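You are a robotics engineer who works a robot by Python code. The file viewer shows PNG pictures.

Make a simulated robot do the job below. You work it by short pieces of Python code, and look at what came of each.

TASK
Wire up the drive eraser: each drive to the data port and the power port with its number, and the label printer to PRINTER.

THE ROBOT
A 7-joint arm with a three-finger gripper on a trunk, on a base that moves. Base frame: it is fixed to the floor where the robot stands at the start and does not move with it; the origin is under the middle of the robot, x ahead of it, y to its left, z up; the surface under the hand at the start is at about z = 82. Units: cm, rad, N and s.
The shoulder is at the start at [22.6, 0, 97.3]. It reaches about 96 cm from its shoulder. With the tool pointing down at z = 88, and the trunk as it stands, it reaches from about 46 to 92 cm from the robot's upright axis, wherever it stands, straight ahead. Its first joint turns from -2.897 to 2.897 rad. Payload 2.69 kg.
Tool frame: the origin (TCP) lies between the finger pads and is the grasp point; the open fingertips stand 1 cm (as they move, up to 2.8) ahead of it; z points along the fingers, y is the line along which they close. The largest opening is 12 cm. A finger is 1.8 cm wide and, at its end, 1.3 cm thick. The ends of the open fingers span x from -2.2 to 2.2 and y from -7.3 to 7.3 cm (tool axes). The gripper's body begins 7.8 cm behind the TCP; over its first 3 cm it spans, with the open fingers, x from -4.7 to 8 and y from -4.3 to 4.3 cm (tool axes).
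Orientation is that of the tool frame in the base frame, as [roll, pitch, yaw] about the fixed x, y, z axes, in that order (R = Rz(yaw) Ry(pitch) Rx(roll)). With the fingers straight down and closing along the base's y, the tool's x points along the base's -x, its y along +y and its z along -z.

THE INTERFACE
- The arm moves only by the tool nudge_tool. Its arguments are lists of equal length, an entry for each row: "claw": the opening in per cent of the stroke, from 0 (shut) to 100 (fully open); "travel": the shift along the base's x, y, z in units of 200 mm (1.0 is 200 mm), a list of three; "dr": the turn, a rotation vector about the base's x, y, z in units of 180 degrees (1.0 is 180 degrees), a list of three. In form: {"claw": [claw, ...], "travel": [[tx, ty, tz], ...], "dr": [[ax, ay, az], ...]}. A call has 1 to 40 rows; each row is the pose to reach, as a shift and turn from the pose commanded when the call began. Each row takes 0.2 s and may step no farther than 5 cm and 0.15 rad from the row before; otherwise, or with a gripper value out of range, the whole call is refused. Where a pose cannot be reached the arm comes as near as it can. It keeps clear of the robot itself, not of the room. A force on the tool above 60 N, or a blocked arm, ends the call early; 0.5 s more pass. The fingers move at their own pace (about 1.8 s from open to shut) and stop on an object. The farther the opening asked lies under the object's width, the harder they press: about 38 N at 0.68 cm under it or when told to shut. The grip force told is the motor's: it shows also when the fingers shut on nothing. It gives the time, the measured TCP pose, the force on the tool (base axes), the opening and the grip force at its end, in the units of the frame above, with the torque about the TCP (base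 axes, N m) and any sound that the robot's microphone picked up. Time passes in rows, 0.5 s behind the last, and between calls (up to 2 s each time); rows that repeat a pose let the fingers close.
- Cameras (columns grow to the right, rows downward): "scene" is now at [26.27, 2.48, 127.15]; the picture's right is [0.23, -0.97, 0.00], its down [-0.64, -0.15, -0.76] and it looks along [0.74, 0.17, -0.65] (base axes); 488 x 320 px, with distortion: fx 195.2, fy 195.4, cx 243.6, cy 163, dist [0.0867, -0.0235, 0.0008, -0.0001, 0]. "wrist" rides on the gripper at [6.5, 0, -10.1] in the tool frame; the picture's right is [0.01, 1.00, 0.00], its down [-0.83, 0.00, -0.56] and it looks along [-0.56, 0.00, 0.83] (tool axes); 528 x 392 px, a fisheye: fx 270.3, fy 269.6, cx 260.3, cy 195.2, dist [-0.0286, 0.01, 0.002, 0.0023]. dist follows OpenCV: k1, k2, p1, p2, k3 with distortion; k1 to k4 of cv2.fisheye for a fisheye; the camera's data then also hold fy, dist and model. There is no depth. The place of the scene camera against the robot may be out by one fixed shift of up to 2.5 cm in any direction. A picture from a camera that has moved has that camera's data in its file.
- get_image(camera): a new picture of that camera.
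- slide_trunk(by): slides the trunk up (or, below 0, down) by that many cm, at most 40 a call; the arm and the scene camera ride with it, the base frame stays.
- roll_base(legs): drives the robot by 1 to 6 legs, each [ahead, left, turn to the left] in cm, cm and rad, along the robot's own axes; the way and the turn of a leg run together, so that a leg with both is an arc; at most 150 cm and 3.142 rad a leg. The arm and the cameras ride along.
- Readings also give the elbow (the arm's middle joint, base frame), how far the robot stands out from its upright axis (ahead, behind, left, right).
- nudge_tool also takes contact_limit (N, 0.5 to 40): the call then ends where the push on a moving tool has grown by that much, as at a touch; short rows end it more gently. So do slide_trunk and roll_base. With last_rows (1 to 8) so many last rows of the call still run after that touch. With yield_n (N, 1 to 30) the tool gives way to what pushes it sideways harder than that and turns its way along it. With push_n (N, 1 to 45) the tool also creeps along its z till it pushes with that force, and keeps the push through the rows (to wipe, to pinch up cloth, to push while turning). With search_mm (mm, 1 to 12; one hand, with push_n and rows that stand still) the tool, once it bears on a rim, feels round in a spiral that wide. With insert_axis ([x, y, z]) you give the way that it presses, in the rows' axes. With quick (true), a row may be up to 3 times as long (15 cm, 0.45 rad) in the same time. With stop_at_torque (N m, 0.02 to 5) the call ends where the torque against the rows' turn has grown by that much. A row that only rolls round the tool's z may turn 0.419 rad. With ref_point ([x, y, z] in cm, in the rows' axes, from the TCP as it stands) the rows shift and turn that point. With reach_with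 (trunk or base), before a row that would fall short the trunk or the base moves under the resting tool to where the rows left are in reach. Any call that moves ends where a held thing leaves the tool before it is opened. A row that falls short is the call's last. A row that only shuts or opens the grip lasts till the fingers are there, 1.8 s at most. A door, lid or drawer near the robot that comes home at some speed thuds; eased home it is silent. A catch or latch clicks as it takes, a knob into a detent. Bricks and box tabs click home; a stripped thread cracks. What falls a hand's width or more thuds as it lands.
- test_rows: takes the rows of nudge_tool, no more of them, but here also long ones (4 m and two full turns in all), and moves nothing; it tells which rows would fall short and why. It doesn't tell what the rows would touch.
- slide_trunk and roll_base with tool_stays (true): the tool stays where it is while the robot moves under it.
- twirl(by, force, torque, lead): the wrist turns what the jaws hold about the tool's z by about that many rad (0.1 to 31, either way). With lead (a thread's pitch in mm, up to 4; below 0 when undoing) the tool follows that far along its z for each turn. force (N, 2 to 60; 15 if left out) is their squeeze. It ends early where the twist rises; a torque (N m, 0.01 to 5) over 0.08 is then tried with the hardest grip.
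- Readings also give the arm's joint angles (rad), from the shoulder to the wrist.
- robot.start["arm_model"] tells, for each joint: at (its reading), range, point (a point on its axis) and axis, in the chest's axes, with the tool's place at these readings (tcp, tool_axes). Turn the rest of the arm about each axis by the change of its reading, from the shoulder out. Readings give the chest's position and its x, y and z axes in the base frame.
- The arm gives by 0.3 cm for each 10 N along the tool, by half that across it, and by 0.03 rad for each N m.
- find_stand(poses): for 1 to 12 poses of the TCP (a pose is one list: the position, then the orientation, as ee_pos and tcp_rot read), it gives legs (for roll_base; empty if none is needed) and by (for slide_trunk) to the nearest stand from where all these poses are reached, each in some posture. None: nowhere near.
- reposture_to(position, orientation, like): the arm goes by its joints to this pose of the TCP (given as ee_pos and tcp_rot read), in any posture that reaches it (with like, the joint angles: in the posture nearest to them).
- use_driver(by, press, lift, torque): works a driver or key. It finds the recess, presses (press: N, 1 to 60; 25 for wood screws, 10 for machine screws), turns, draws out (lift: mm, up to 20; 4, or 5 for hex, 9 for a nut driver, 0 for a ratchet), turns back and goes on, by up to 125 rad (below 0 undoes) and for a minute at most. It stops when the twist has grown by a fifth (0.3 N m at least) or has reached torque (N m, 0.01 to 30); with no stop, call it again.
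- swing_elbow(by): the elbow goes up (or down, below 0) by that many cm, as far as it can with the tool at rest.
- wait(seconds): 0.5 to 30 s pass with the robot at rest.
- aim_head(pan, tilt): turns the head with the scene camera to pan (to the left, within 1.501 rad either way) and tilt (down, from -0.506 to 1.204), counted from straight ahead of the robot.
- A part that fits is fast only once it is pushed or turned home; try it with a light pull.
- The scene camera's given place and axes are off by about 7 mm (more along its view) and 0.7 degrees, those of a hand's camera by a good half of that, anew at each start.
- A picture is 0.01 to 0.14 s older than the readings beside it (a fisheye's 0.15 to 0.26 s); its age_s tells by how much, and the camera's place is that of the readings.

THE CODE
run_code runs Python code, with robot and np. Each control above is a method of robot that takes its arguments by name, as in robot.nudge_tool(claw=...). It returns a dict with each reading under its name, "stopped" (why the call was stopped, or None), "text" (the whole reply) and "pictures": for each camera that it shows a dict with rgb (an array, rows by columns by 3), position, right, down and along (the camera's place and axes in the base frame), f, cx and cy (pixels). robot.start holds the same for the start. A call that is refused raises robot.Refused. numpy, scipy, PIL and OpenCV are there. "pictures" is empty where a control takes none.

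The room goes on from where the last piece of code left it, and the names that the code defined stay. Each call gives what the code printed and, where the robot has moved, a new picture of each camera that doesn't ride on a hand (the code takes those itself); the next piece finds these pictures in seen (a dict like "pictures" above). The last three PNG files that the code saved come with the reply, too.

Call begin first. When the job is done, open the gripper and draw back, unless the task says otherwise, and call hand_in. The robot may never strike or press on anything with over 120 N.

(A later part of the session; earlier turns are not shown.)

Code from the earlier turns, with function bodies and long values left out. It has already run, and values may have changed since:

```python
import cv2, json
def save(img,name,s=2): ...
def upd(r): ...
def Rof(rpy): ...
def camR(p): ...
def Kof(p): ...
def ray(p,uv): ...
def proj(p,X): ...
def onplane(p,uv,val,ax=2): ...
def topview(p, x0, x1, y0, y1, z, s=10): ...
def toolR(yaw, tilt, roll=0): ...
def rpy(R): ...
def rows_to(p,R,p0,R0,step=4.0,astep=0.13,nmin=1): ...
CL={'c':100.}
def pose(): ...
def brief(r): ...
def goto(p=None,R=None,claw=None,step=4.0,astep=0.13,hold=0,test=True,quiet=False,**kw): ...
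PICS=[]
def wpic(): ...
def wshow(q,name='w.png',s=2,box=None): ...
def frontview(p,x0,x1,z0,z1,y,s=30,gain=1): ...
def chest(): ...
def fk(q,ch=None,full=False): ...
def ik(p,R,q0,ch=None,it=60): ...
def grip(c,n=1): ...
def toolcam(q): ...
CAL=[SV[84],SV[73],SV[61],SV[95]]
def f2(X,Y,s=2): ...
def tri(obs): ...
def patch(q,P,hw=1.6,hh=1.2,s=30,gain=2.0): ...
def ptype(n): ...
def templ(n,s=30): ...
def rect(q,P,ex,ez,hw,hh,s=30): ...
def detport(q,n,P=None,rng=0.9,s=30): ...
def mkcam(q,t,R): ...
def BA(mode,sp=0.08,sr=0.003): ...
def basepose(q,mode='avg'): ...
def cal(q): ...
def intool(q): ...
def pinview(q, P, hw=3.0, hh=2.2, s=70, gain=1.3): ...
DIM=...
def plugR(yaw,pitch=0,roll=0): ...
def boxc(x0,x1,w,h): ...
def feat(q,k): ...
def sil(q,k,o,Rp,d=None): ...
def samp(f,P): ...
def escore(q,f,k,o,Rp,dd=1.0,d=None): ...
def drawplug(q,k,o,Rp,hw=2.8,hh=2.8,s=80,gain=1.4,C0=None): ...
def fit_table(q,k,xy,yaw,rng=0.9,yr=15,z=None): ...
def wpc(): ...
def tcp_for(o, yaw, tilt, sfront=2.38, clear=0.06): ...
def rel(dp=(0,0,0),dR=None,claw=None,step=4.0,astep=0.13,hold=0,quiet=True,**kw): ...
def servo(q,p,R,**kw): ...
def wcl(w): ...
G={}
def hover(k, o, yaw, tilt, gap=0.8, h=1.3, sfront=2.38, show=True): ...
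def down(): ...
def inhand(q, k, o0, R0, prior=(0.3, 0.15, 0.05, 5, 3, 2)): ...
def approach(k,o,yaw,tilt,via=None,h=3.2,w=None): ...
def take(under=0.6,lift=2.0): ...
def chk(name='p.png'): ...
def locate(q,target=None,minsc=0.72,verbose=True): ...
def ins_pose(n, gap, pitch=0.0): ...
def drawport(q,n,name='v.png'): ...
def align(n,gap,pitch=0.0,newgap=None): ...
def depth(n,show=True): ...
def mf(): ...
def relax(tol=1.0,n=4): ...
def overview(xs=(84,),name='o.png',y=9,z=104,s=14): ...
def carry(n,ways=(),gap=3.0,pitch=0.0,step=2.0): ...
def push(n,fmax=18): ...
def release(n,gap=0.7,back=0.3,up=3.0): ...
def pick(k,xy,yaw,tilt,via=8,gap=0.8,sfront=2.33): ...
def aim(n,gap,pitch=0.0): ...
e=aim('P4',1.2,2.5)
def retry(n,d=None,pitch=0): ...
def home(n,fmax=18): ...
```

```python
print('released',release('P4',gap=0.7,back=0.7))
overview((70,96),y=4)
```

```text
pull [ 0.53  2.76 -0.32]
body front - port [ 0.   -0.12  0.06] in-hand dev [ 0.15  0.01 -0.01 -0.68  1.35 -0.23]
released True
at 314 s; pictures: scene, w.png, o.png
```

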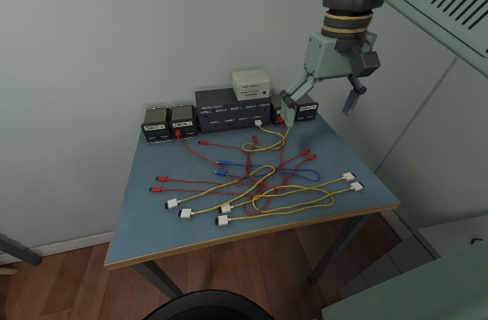

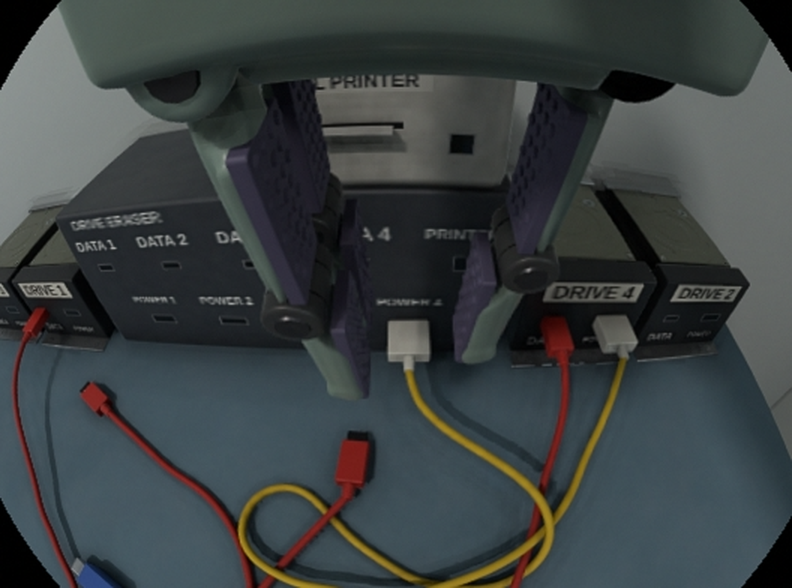

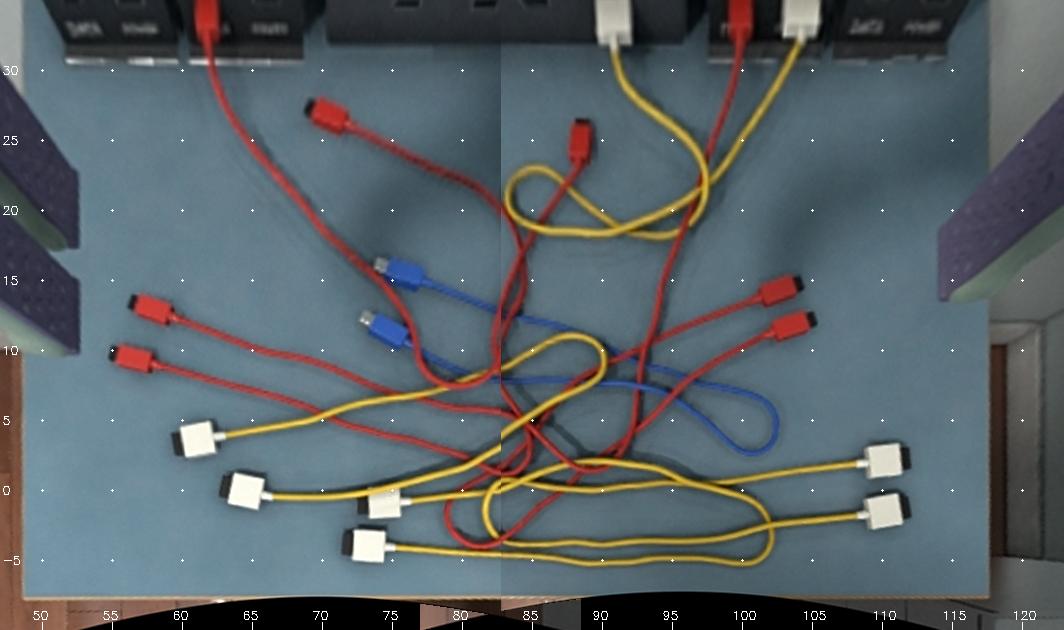

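```python
pick('w',(63.5,0.2),173,10,via=7,sfront=2.3)
wshow(PICS[-1],s=1.5)
```

```text
q [1.189, 1.642, -1.169, 2.419, 1.957, -1.6, -0.164] elbow [102.88, -14.01, 102.92]
fit [63.62  0.19 82.42] 167.8 0.8
fit [63.62  0.2  82.42] 167.8 0.77 corr [-0.04 -0.01 -0.16]
at 320 s; pictures: scene, p0.png, p.png, w.png
```

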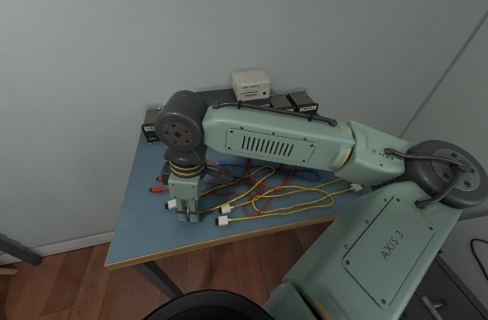

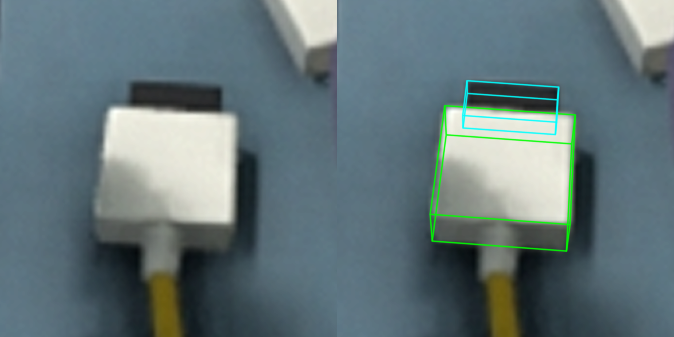

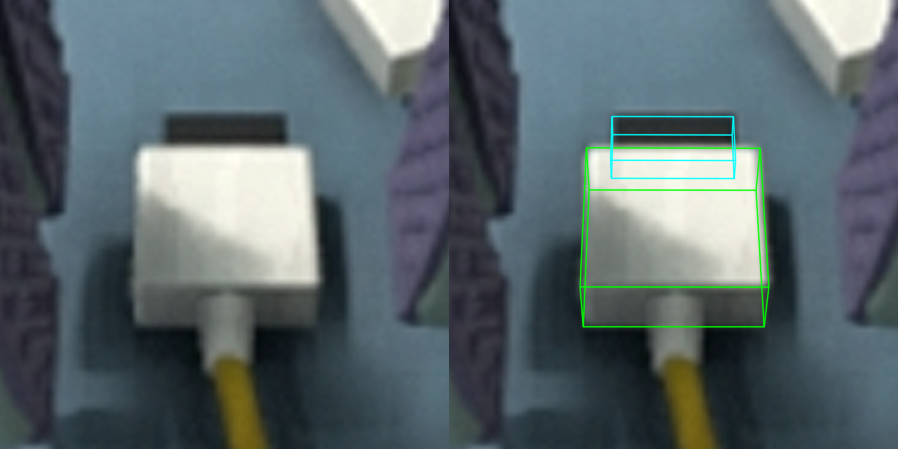

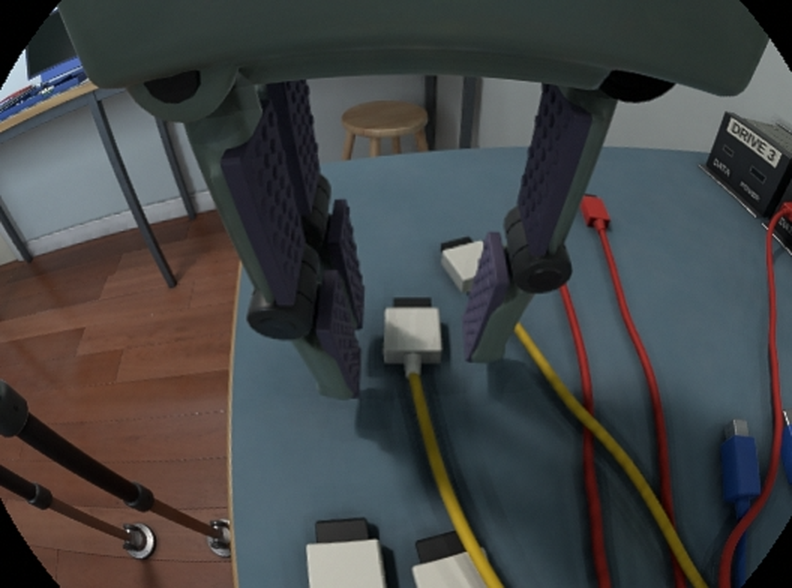

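```python
def carry(n,ways=(),gap=3.0,pitch=0.0,step=2.0):
    for w in ways:
        r=goto(w[:3],toolR(w[3],G['tilt']),step=step,astep=0.08,quiet=True); print('way',r['ee_pos'],'F',r['force'],'w',r['gripper_width'])
        if r['stopped'] or np.linalg.norm(r['force'])>3.5: raise RuntimeError('stopped')
    p,R=ins_pose(n,gap,pitch); r=goto(p+[-0.0,0,0],R,step=step,astep=0.08,quiet=True)
    p,R=ins_pose(n,1.2,pitch); r=goto(p+[0.17,-0.05,0],R,step=0.6,hold=3,quiet=True,contact_limit=6); print('F',r['force'],'w',r['gripper_width'],'q',r['joint angles'])
    if r['stopped']: raise RuntimeError('stopped')
    align(n,1.2,pitch)
    for i in range(3):
        e=aim(n,1.2,pitch); print('aim',e)
        if abs(e[0])<0.05 and abs(e[2])<0.05: break
        rel(e*0.7,hold=2)
def push(n,pitch=0.0):
    nl=DIM[G['k']]['nl']
    r=rel([0,0.9,0],step=0.3,contact_limit=3)
    if r['stopped']: print('early stop',r['force']); depth(n); return False
    rel(hold=1); d=depth(n,False); c=np.array([-d[0],0,-d[2]-nl*np.sin(np.radians(pitch))])
    if np.abs(c).max()>0.04: rel(c*0.8,hold=1)
    r=rel([0,-d[1]-nl+0.65,0],step=0.07,contact_limit=8); print('stage1',r['force'],bool(r['stopped']),[l for l in r['text'].split('\n') if 'heard' in l])
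    d=depth(n)
    if d[1]<-(nl-0.1): d=retry(n,pitch=pitch)
    if d[1]<-(nl-0.1): print('NOT ENTERED'); return False
    return home(n)
take(under=0.8,lift=2.5)
carry('P3',ways=[(68,0,94,165),(80,0,102,130),(88,10,101,95),(86,20,94,90)],pitch=2.5)
wshow(PICS[-1],s=1.5)
```

```text
touch z-target -0.09 [0.4, 1.0, -0.8] True
last corr [-0.07 -0.02  0.  ] oT [-2.33  0.    3.2 ]
w 2.2 ff 36.7 F [0.0, -0.3, -1.0]
in hand [-2.3  -0.    3.28] dev [-0.02  0.02 -0.03 -0.84 -1.56 -0.56] score 0.48
way [68.06, 0.05, 94.04] F [-1.1, -0.1, -0.3] w 2.2
way [80.0, 0.06, 102.12] F [0.3, -0.1, 0.2] w 2.2
way [87.83, 9.9, 100.9] F [0.2, 0.1, -0.4] w 2.2
way [86.2, 19.91, 94.06] F [-0.4, -0.8, 0.0] w 2.2
F [0.0, 1.3, 0.0] w 2.2 q [1.091, 1.78, -1.485, 1.587, 1.677, -1.459, 0.503]
ports [('D1', 0.96), ('D4', 0.78), ('PR', 0.92), ('P1', 0.88), ('P3', 0.66)] shift [-0.09  0.12 -0.04] res px 0.18
in-hand dev [-0.06  0.01 -0.02 -0.97  0.26 -0.76] 0.34 | corr [ 0.    0.24 -0.12] rot [-0.08  0.05  0.13]
aim [-0.04 -0.09  0.14]
aim [ 0.09  0.02 -0.02]
aim [ 0.06 -0.11 -0.08]
at 341 s; pictures: scene, p.png, v.png, w.png
```

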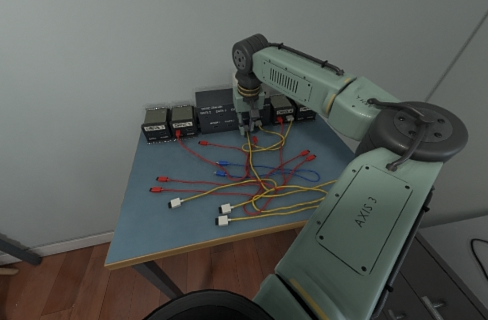

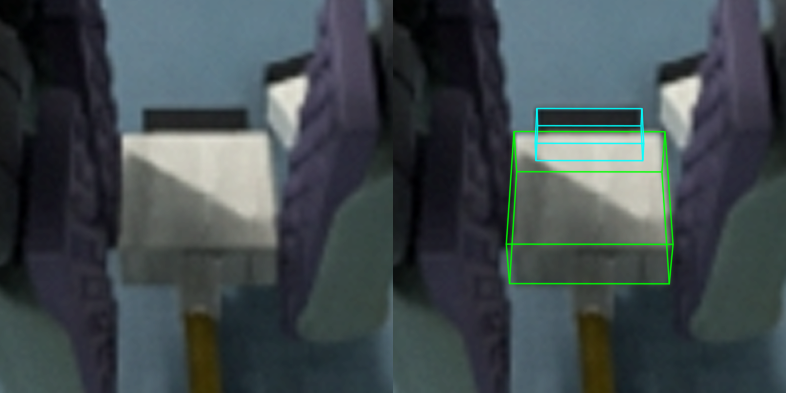

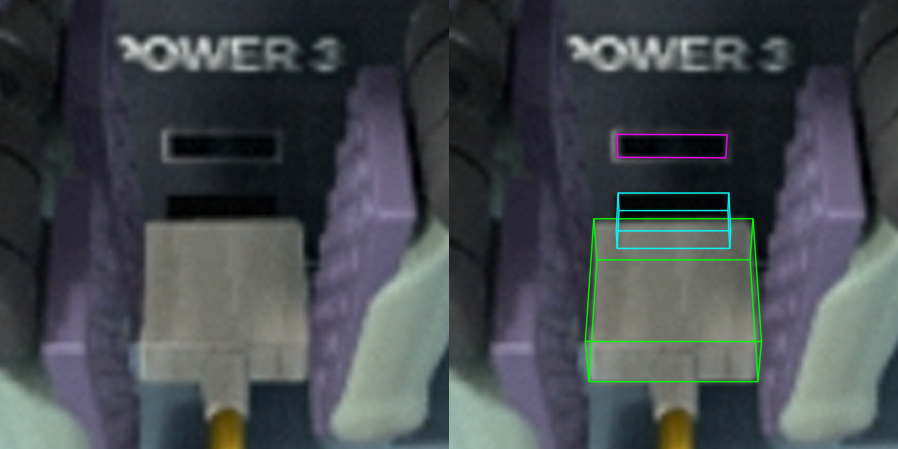

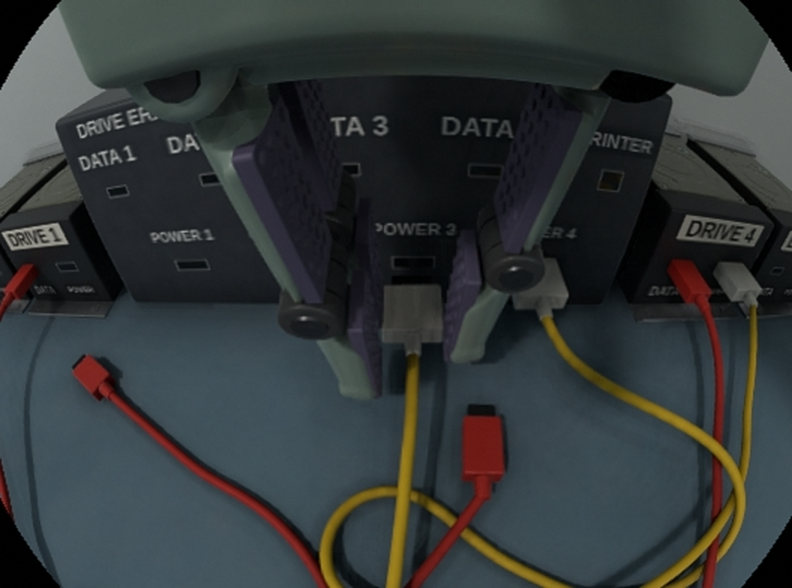

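```python
ok=push('P3',pitch=2.0); print(ok)
if ok: print('released',release('P3',gap=0.7,back=0.7))
```

```text
body front - port [ 0.02 -1.05 -0.16] in-hand dev [-0.05  0.01 -0.05 -0.56 -2.07 -0.31]
stage1 [0.0, -1.9, 1.7] True []
body front - port [ 0.05 -0.61  0.06] in-hand dev [-0.07  0.01 -0.02 -0.63  0.26 -0.43]
body front - port [ 0.05 -0.61  0.05] in-hand dev [-0.06  0.01 -0.02 -0.7   0.27 -0.51]
stage2 [-0.7, -4.3, 1.6] [-0.04, -0.04, -0.06] True ['heard: snap']
body front - port [ 0.04 -0.06 -0.02] in-hand dev [-0.05  0.01 -0.04 -0.72 -2.91 -0.55]
True
pull [-1.45  2.91 -0.64]
body front - port [ 0.04 -0.08 -0.02] in-hand dev [-0.05  0.01 -0.04 -0.64 -3.03 -0.41]
released True
at 361 s; pictures: scene, v.png, w.png
```

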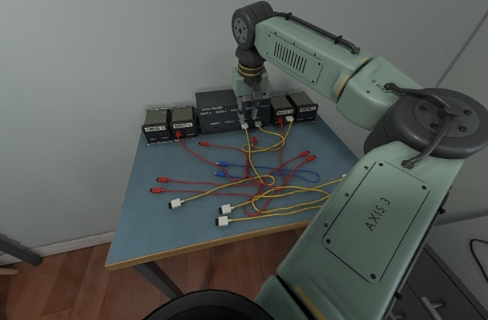

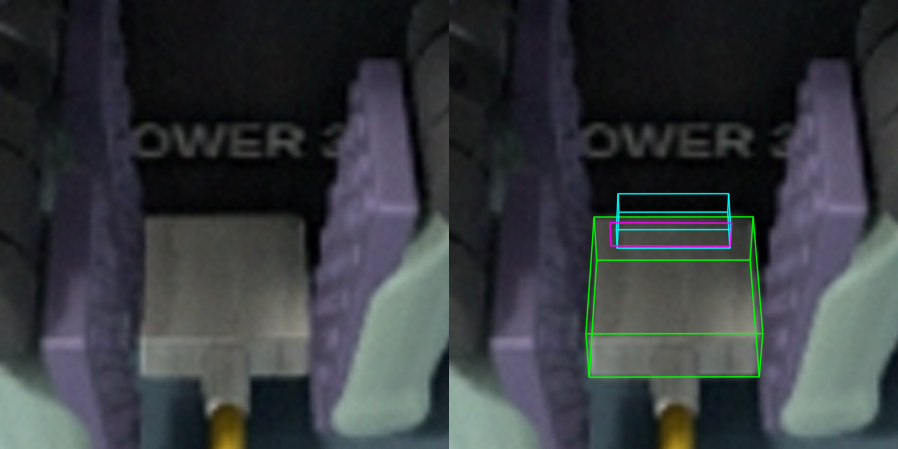

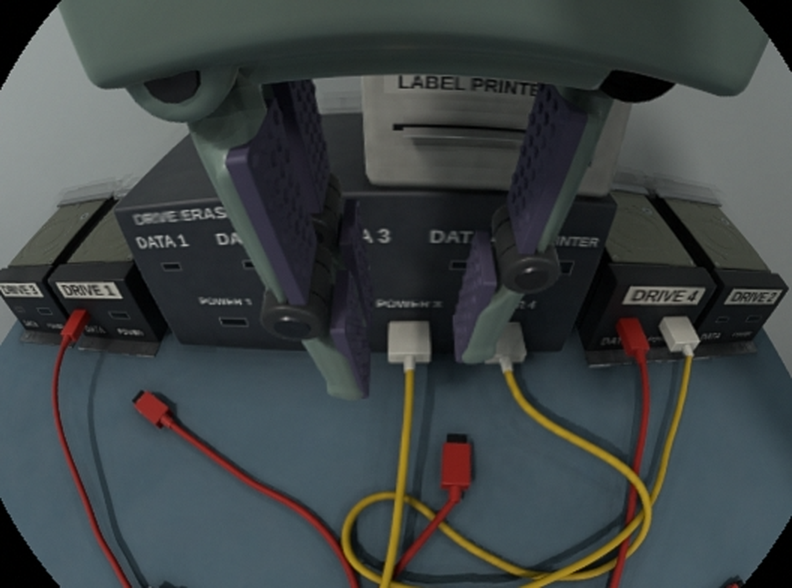

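```python
qa=cal(CAL[8]); qb=cal(CAL[10]); qc=cal(CAL[5])
out=[]
for q in (qa,qb,qc):
    im,to,fr=pinview(q,[88,31.5,95.9],4,2,60,1.5)
    for yy,col in((32.05,(0,255,0)),(31.05,(255,0,0)),(30.05,(0,0,255))):
        for x in(85.6,90.5):
            u=to([[x,yy,95.9]])[0]; cv2.circle(im,(int(u[0]),int(u[1])),2,col,-1)
    out.append(im)
save(np.vstack(out),'l.png',1.5)
```

```text
at 361 s; pictures: l.png
```

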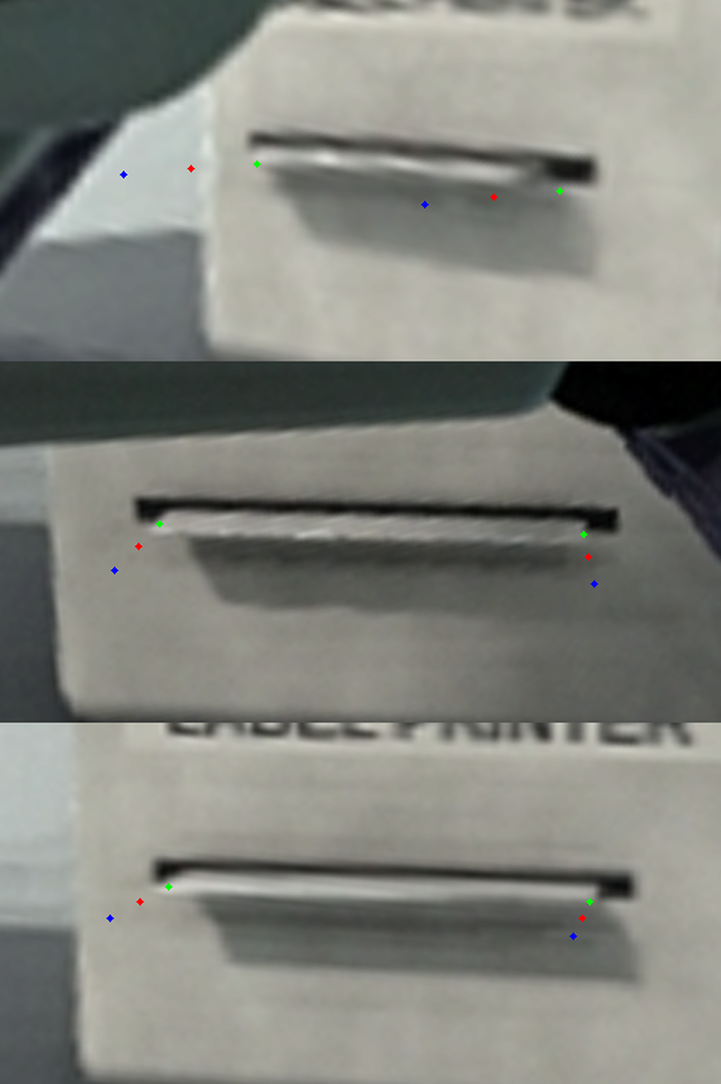

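```python
pick('r',(88.6,25.8),88,7,via=7,gap=0.6)
def fingers_overlay(q,name='w.png',s=3,box=(140,20,390,290),w=None):
    # footprints of the fingertips on the table at the planned grasp
    im=cv2.resize(q['rgb'],None,fx=s,fy=s,interpolation=cv2.INTER_CUBIC); im=np.clip(im*1.3,0,255).astype(np.uint8)
    w=w or CL['c']*.12
    for x0,x1,sg in((0.4,2.2,1),(-2.2,-.4,1),(-.9,.9,-1)):
        X=np.array([[x0,sg*w/2,2.78],[x1,sg*w/2,2.78],[x1,sg*(w/2+1.3),2.78],[x0,sg*(w/2+1.3),2.78]])@G['R'].T+G['p']; X[:,2]=82.2
        cv2.polylines(im,[((proj(q,X)+.5)*s).astype(np.int32)],True,(0,255,0),1,cv2.LINE_AA)
    save(np.ascontiguousarray(im[box[1]*s:box[3]*s,box[0]*s:box[2]*s][::-1,::-1]),name,1)
fingers_overlay(cal(PICS[-2]))
```

```text
q [1.155, 1.785, -1.45, 1.607, 1.737, -1.574, 0.506] elbow [101.55, -13.26, 106.9]
fit [88.51 25.79 82.4 ] 85.1 0.49
fit [88.52 25.75 82.4 ] 85.2 0.41 corr [ 0.   -0.01 -0.  ]
at 365 s; pictures: scene, p0.png, p.png, w.png
```

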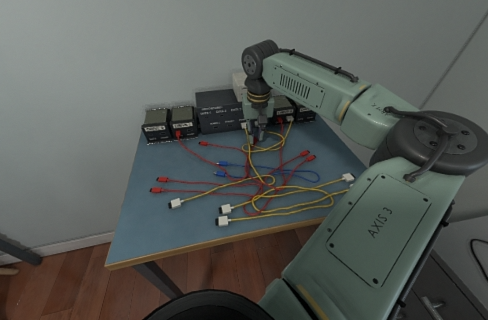

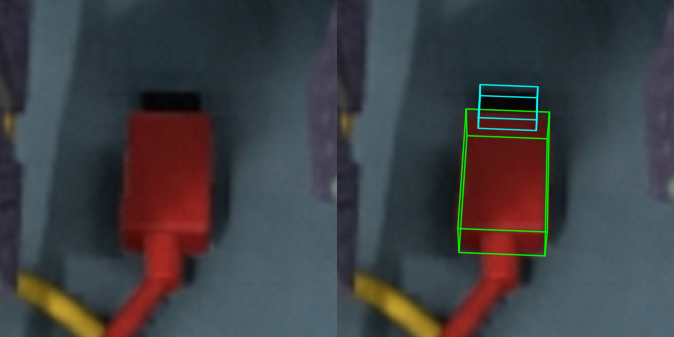

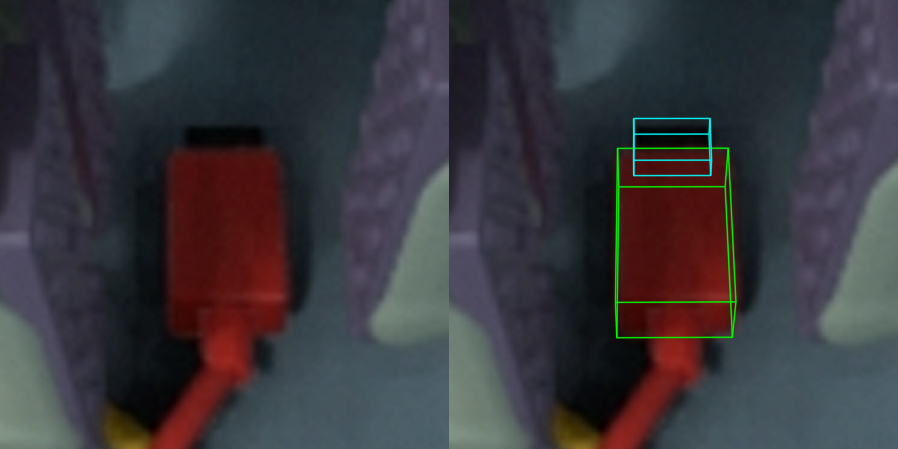

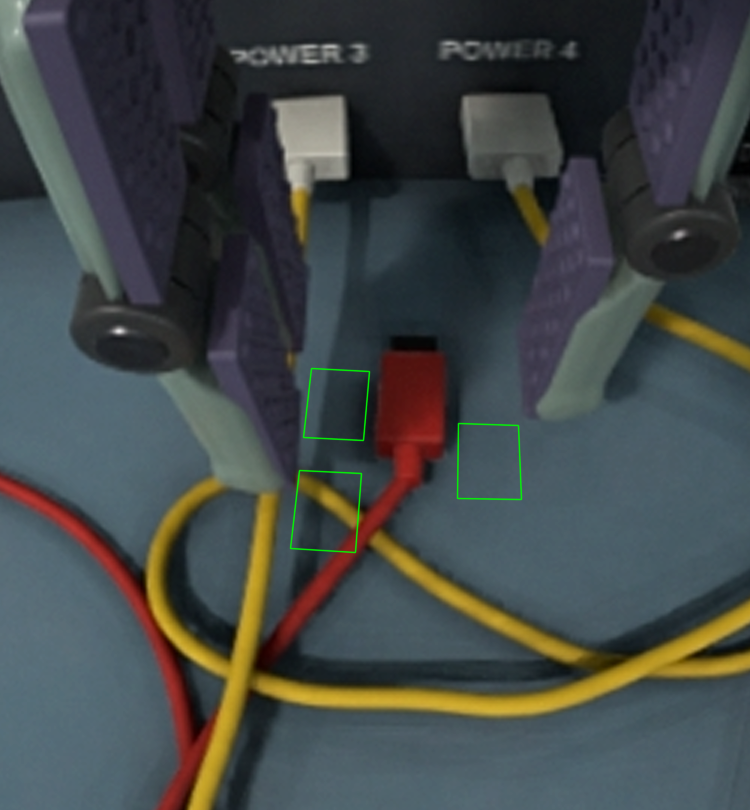

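```python
def settle(show=True):
    k=G['k']; q=wpc(); dz=G['p'][2]-q['tcp'][2]; q['position']=q['position']+[0,0,dz]; q['tcp']=q['tcp']+[0,0,dz]
    o,yaw,sc=fit_table(q,k,G['o'],G['yaw'],rng=0.6,yr=7.5)
    p,R=tcp_for(o,yaw,G['tilt'],G['sfront']); d=p-q['tcp']; d[2]=0
    print('dz',round(dz,2),'fit',o,round(yaw,1),'was',G['o'],round(G['yaw'],1),'corr',d)
    if show: save(drawplug(q,k,o,plugR(yaw)),'p.png',1); wshow(q,s=3,box=(140,20,390,260))
    G['set']=(q,o,yaw,d); return d
def close(under=0.8,lift=2.0):
    k=G['k']; q,o,yaw,d=G['set']
    if np.linalg.norm(d)>0.1: rel(d,hold=1,contact_limit=5)
    else: d=d*0
    oT=q['Rt'].T@(o-q['tcp']-d); print('oT',oT)
    oT[1]=0; G['oT0'],G['RT0']=oT,toolR(0,G['tilt']).T@plugR(0)
    r=grip(wcl(DIM[k]['W']-under),3)
    r=rel([0,0,lift],step=0.5,hold=2); print('w',r['gripper_width'],'ff',r['finger_force'],'F',r['force'])
    return chk()
def plow(a):
    f=plugR(G['yaw'])[:,0]; rel(f*a,hold=1)
    if not down(): return False
    r=rel(-f*a,step=0.2,hold=2,contact_limit=5); print(r['force'],r['stopped']); return True
if plow(2.0): settle()
```

```text
touch z-target 0.01 [0.9, 0.5, 0.4] True
[0.3, 0.6, 0.4] None
dz -0.09 fit [88.48 25.44 82.4 ] 85.8 was [88.52 25.75 82.4 ] 85.2 corr [ 0.   -0.45  0.  ]
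at 372 s; pictures: scene, p.png, w.png
```

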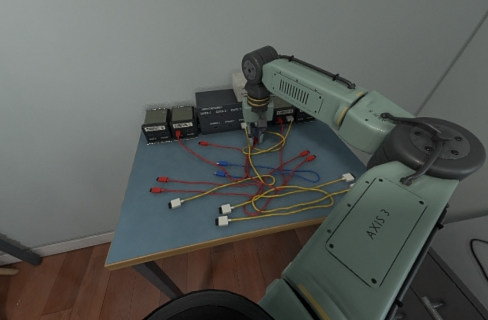

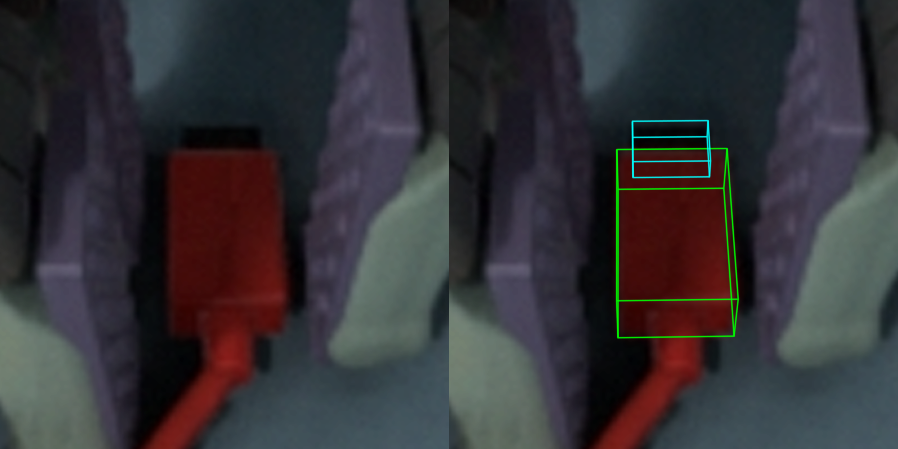

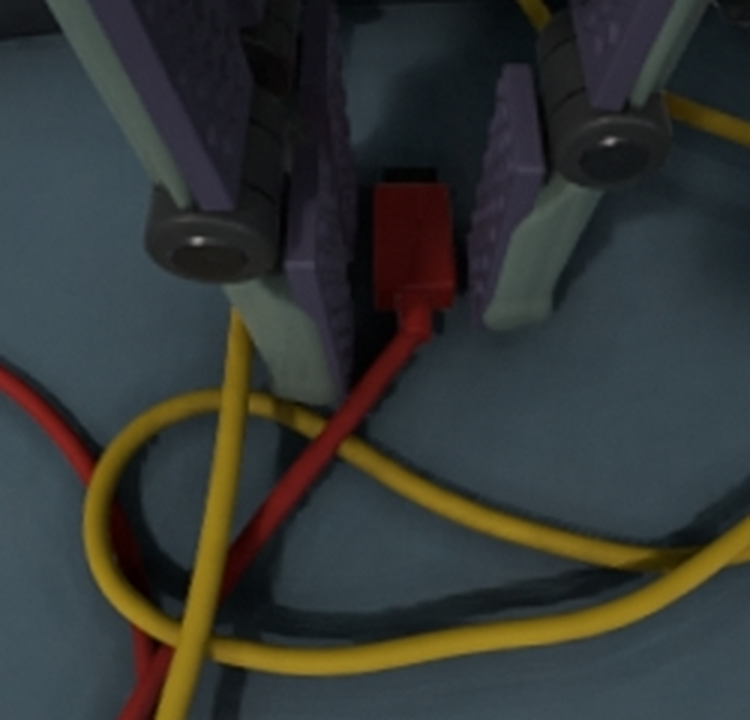

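```python
rel(G['set'][3],hold=2,step=0.2,contact_limit=5); G['o']=G['set'][1]; settle(False)
close(under=0.7,lift=4)
carry('D4',ways=[(88.5,22,92,90)],pitch=0.5)
wshow(PICS[-1],s=1.5)
```

```text
dz -0.09 fit [88.52 25.01 82.4 ] 88.1 was [88.48 25.44 82.4 ] 85.2 corr [ 0.06 -0.44  0.  ]
oT [-2.31  0.15  3.  ]
w 1.41 ff 26.6 F [-0.3, -0.2, 0.1]
in hand [-2.02 -0.    3.02] dev [-0.29  0.02 -0.02 -0.62 -1.4  -0.36] score 0.27
way [88.45, 21.79, 92.09] F [-0.2, -0.2, 0.2] w 1.41
F [-0.1, -0.7, -0.5] w 1.41 q [1.018, 1.805, -1.422, 1.372, 1.724, -1.639, 0.372]
ports [('D1', 0.88), ('D2', 0.94), ('D4', 0.58), ('P1', 0.86), ('P2', 0.89)] shift [-0.17  0.01  0.05] res px 0.23
in-hand dev [-0.29  0.01 -0.01 -1.02 -1.35 -0.83] 0.25 | corr [-0.09 -0.04 -0.09] rot [0.08 0.11 0.13]
aim [ 0.03 -0.05 -0.09]
aim [ 0.03 -0.06  0.03]
at 383 s; pictures: scene, p.png, v.png, w.png
```

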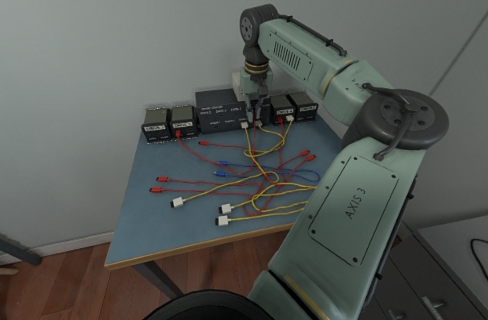

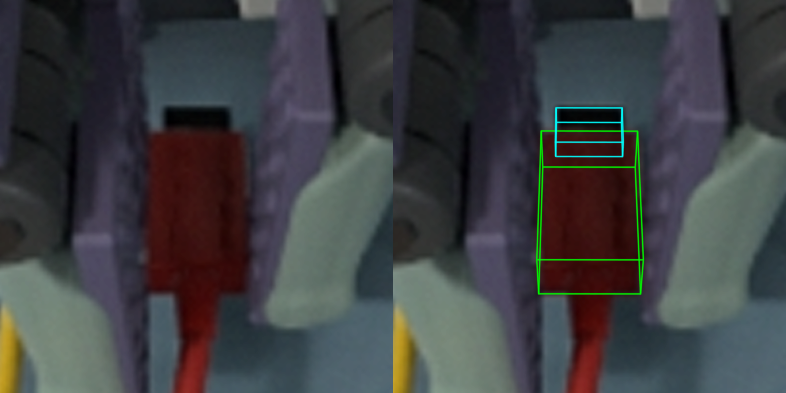

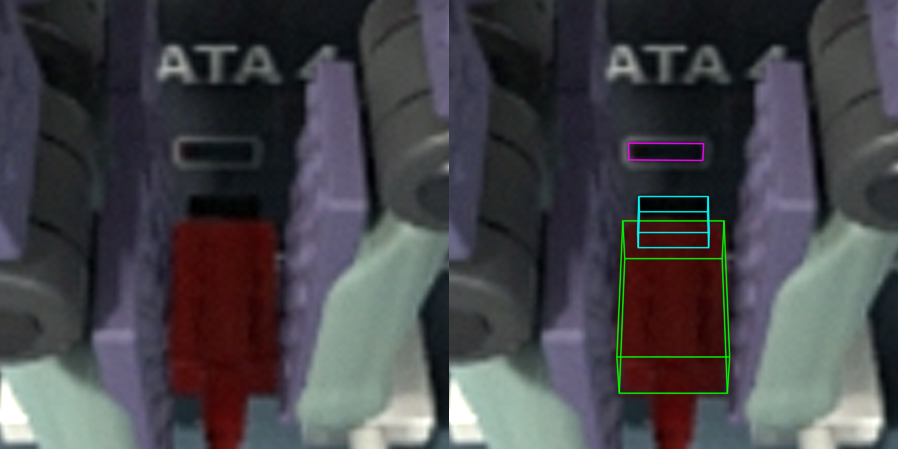

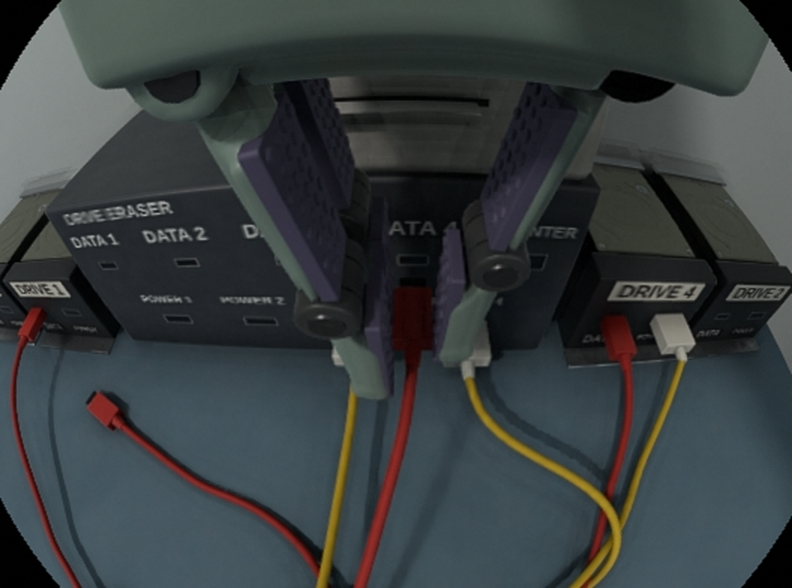

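```python
n='D4'; nl=0.7
r=rel([0,0.9,0],step=0.3,contact_limit=3,hold=1); d=depth(n,False)
c=np.array([-d[0],0,-d[2]])
if np.abs(c).max()>0.04: rel(c*0.8,hold=1)
r=rel([0,-d[1]-nl+0.65,0],step=0.07,contact_limit=8); print('stage1',r['force'],bool(r['stopped'])); d=depth(n)
if d[1]<-(nl-0.1): d=retry(n)
if d[1]>-(nl-0.1):
    r=rel([0,-d[1]+0.2,0],step=0.05,contact_limit=14,quiet=False); d=depth(n)
```

```text
body front - port [ 0.05 -1.    0.05] in-hand dev [-0.29  0.02 -0.02 -0.78 -1.3  -0.59]
stage1 [0.5, -1.9, 0.5] True
body front - port [ 0.  -0.5 -0. ] in-hand dev [-0.29  0.02 -0.02 -0.78 -1.42 -0.51]
t 391.7 p [88.65 29.57 91.94] rpy [-3.141, 0.125, -1.56] F [0.3, -10.4, 1.9] M [-0.18, -0.02, -0.01] w 1.41 ff 25.8 stop: None
   >> ["joints allow a turn about the tool's z of: [2.793, -3.316]", 'heard: snap']
body front - port [-0.02 -0.15  0.01] in-hand dev [-0.29  0.02 -0.02 -0.88 -1.43 -0.33]
at 392 s; pictures: scene, v.png
```

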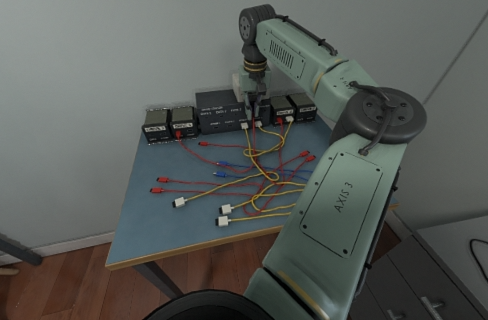

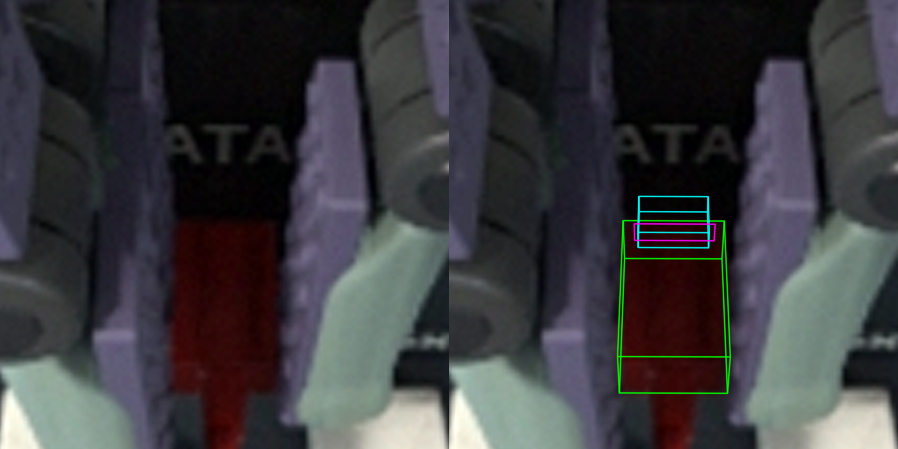

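```python
def regrip(n,back):
    k=G['k']; print(relax(1.0,5)); grip(wcl(DIM[k]['W']+0.6),2); rel([0,-back,0],hold=1); r=grip(wcl(DIM[k]['W']-0.8),3); brief(r)
    G['oT0']=G['oT']+pose()[1].T@np.array([0,back,0]); depth(n,False)
regrip('D4',0.35)
r=rel([0,0.65,0],step=0.06,contact_limit=16,quiet=False); depth('D4')
print('released',release('D4',gap=0.7,back=0.9,up=2.5))
```

```text
[ 0.63 -0.49 -0.21]
t 397.9 p [88.52 29.32 91.86] rpy [3.14, 0.136, -1.563] F [0.1, 0.0, -0.2] M [-0.02, 0.04, 0.02] w 1.44 ff 26.5 stop: None
   >> ['mean force: [-0.13, 0.01, 0.18]', "joints allow a turn about the tool's z of: [2.793, -3.316]"]
body front - port [-0.03 -0.07 -0.03] in-hand dev [-0.02  0.02 -0.   -2.74 -0.85  0.38]
t 400.3 p [88.61 29.36 91.89] rpy [3.14, 0.116, -1.561] F [-0.7, -14.8, 0.0] M [-0.43, 0.05, 0.02] w 1.41 ff 25.7 stop: None
   >> ["joints allow a turn about the tool's z of: [2.618, -3.316]"]
body front - port [-0.02 -0.    0.  ] in-hand dev [-0.05  0.03 -0.   -1.41  0.02  0.2 ]
pull [ 0.14  2.56 -0.05]
body front - port [-0.03  0.    0.01] in-hand dev [-0.05  0.03 -0.01 -1.    0.27  0.12]
released True
at 411 s; pictures: scene, v.png, w.png
```

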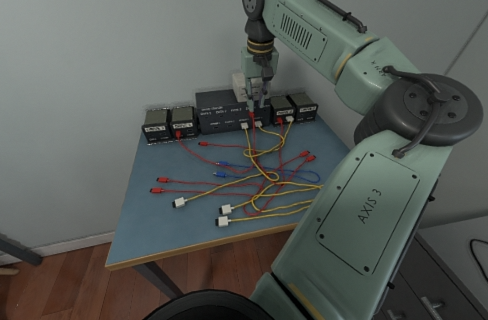

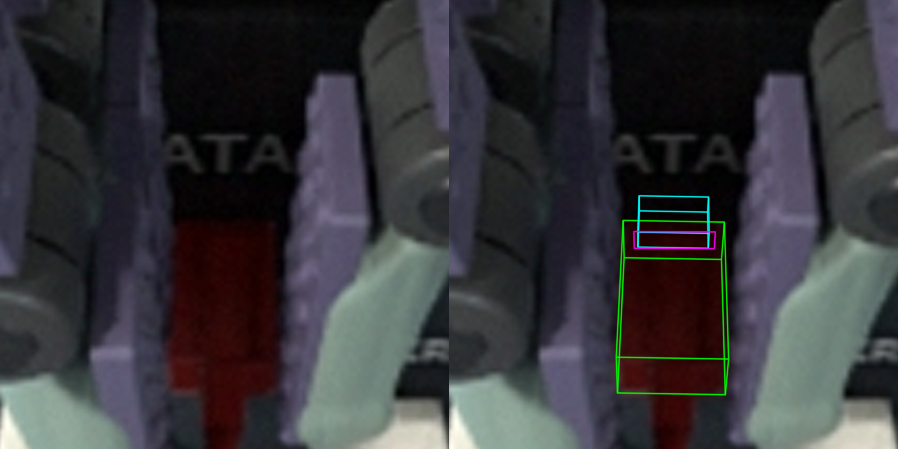

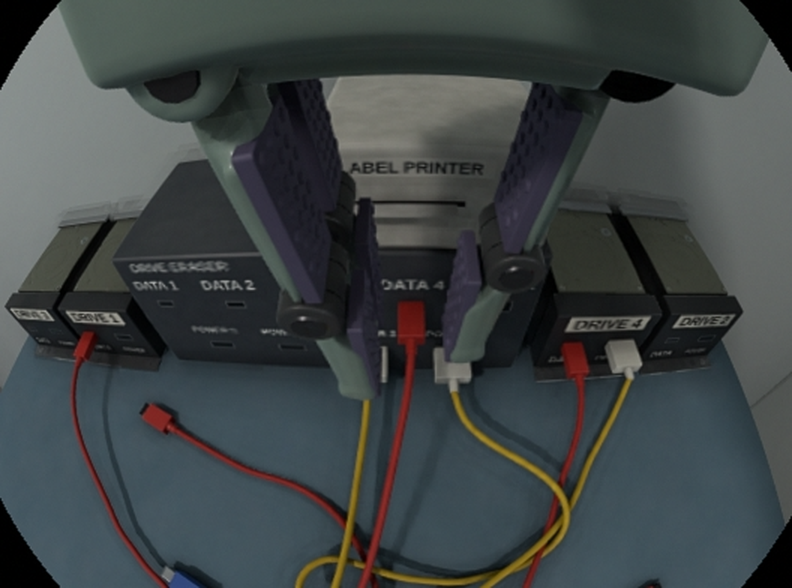

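```python
overview((96,72),y=5)
r=goto([80,9,96],toolR(90,0),hold=3,quiet=True); q=wpc(); wshow(q,s=2)
```

```text
at 417 s; pictures: scene, o.png, w.png
```

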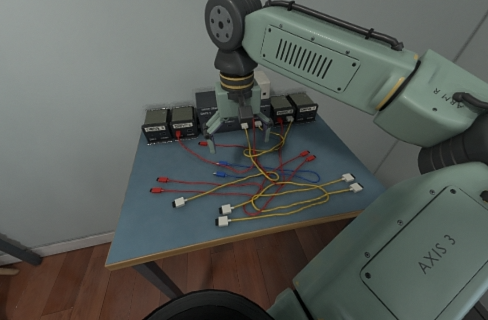

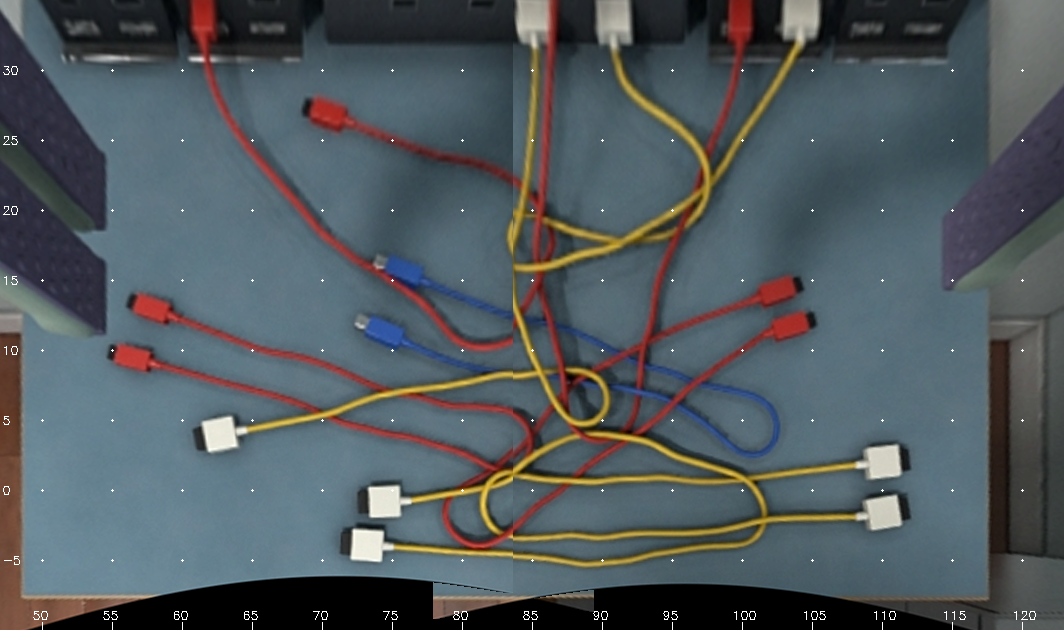

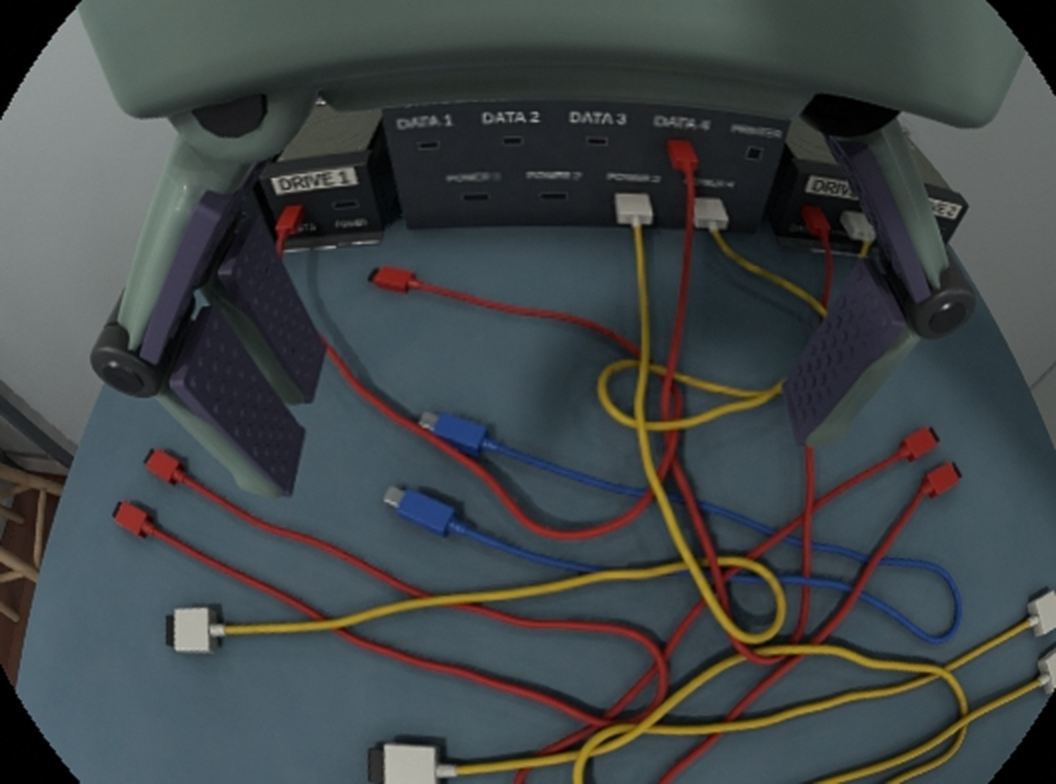

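```python
def pick(k,xy,yaw,tilt,via=8,gap=0.8,sfront=2.35):
    o,yaw=approach(k,[xy[0],xy[1],82.4],yaw,tilt,via=via); qq=cal(PICS[-1])
    hover(k,o,yaw,tilt,gap=gap,sfront=sfront); fingers_overlay(qq,s=2,box=(120,20,410,330))
pick('b',(73.4,11.7),158,5,sfront=2.45)
```

```text
q [1.222, 1.693, -1.299, 2.077, 1.838, -1.662, -0.293] elbow [102.99, -15.18, 104.62]
fit [73.45 11.69 82.55] 157.5 0.39
fit [73.41 11.66 82.55] 157.0 0.34 corr [0.05 0.02 0.09]
at 423 s; pictures: scene, p0.png, p.png, w.png
```

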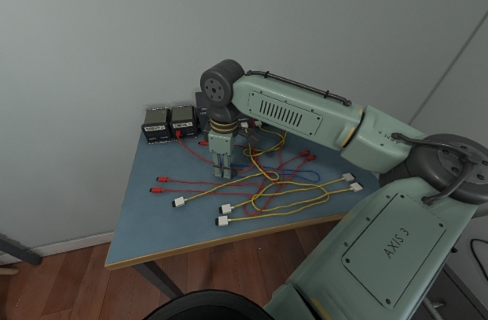

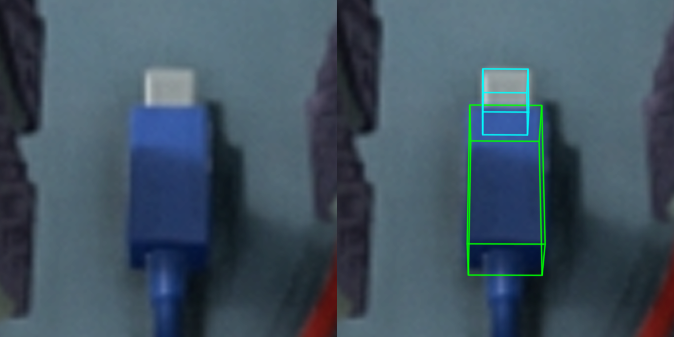

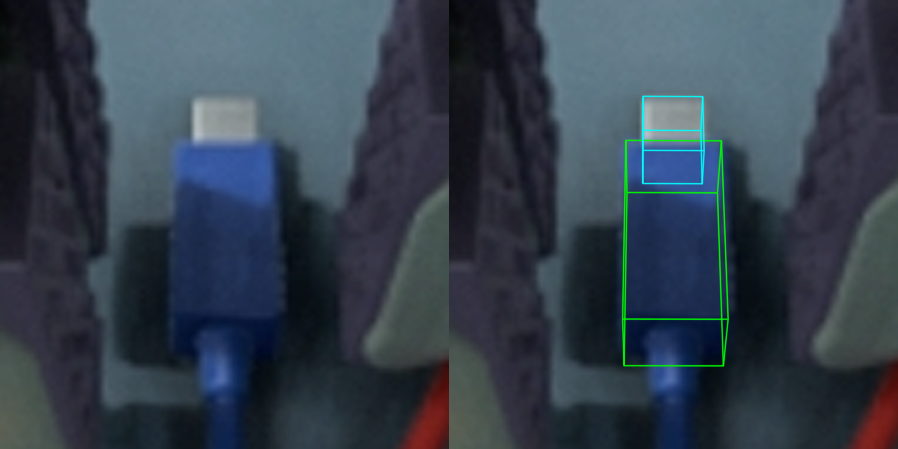

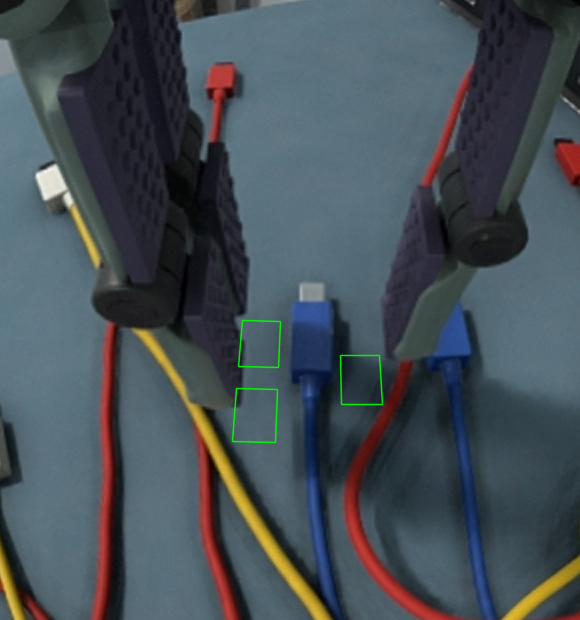

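```python
DIM['b'].update(L=2.5,W=1.24)
take(under=0.75,lift=2.0)
for w in [(70,13,90,165),(63,14,94,170),(58,14,98,170)]:
    r=goto(w[:3],toolR(w[3],G['tilt']),step=1.2,astep=0.08,quiet=True,contact_limit=4); print(r['ee_pos'],r['force'],r['stopped'])
    if r['stopped']: break
r=goto(R=toolR(120,5),quiet=True,hold=2); q=wpc(); wshow(q,s=2)
```

```text
touch z-target 0.06 [0.5, 0.7, 2.1] True
last corr [ 0.05 -0.12  0.  ] oT [-2.47 -0.    2.7 ]
w 1.37 ff 29.1 F [-0.4, 0.1, -0.4]
in hand [-2.45  0.01  2.69] dev [-0.02  0.01  0.01 -0.1  -0.1   0.13] score 0.28
[70.01, 13.18, 90.04] [-0.3, -0.3, -0.7] None
[62.82, 13.88, 93.96] [0.9, 0.8, 0.0] None
[58.07, 14.02, 98.14] [0.0, -0.4, -1.0] None
at 442 s; pictures: scene, p.png, w.png
```

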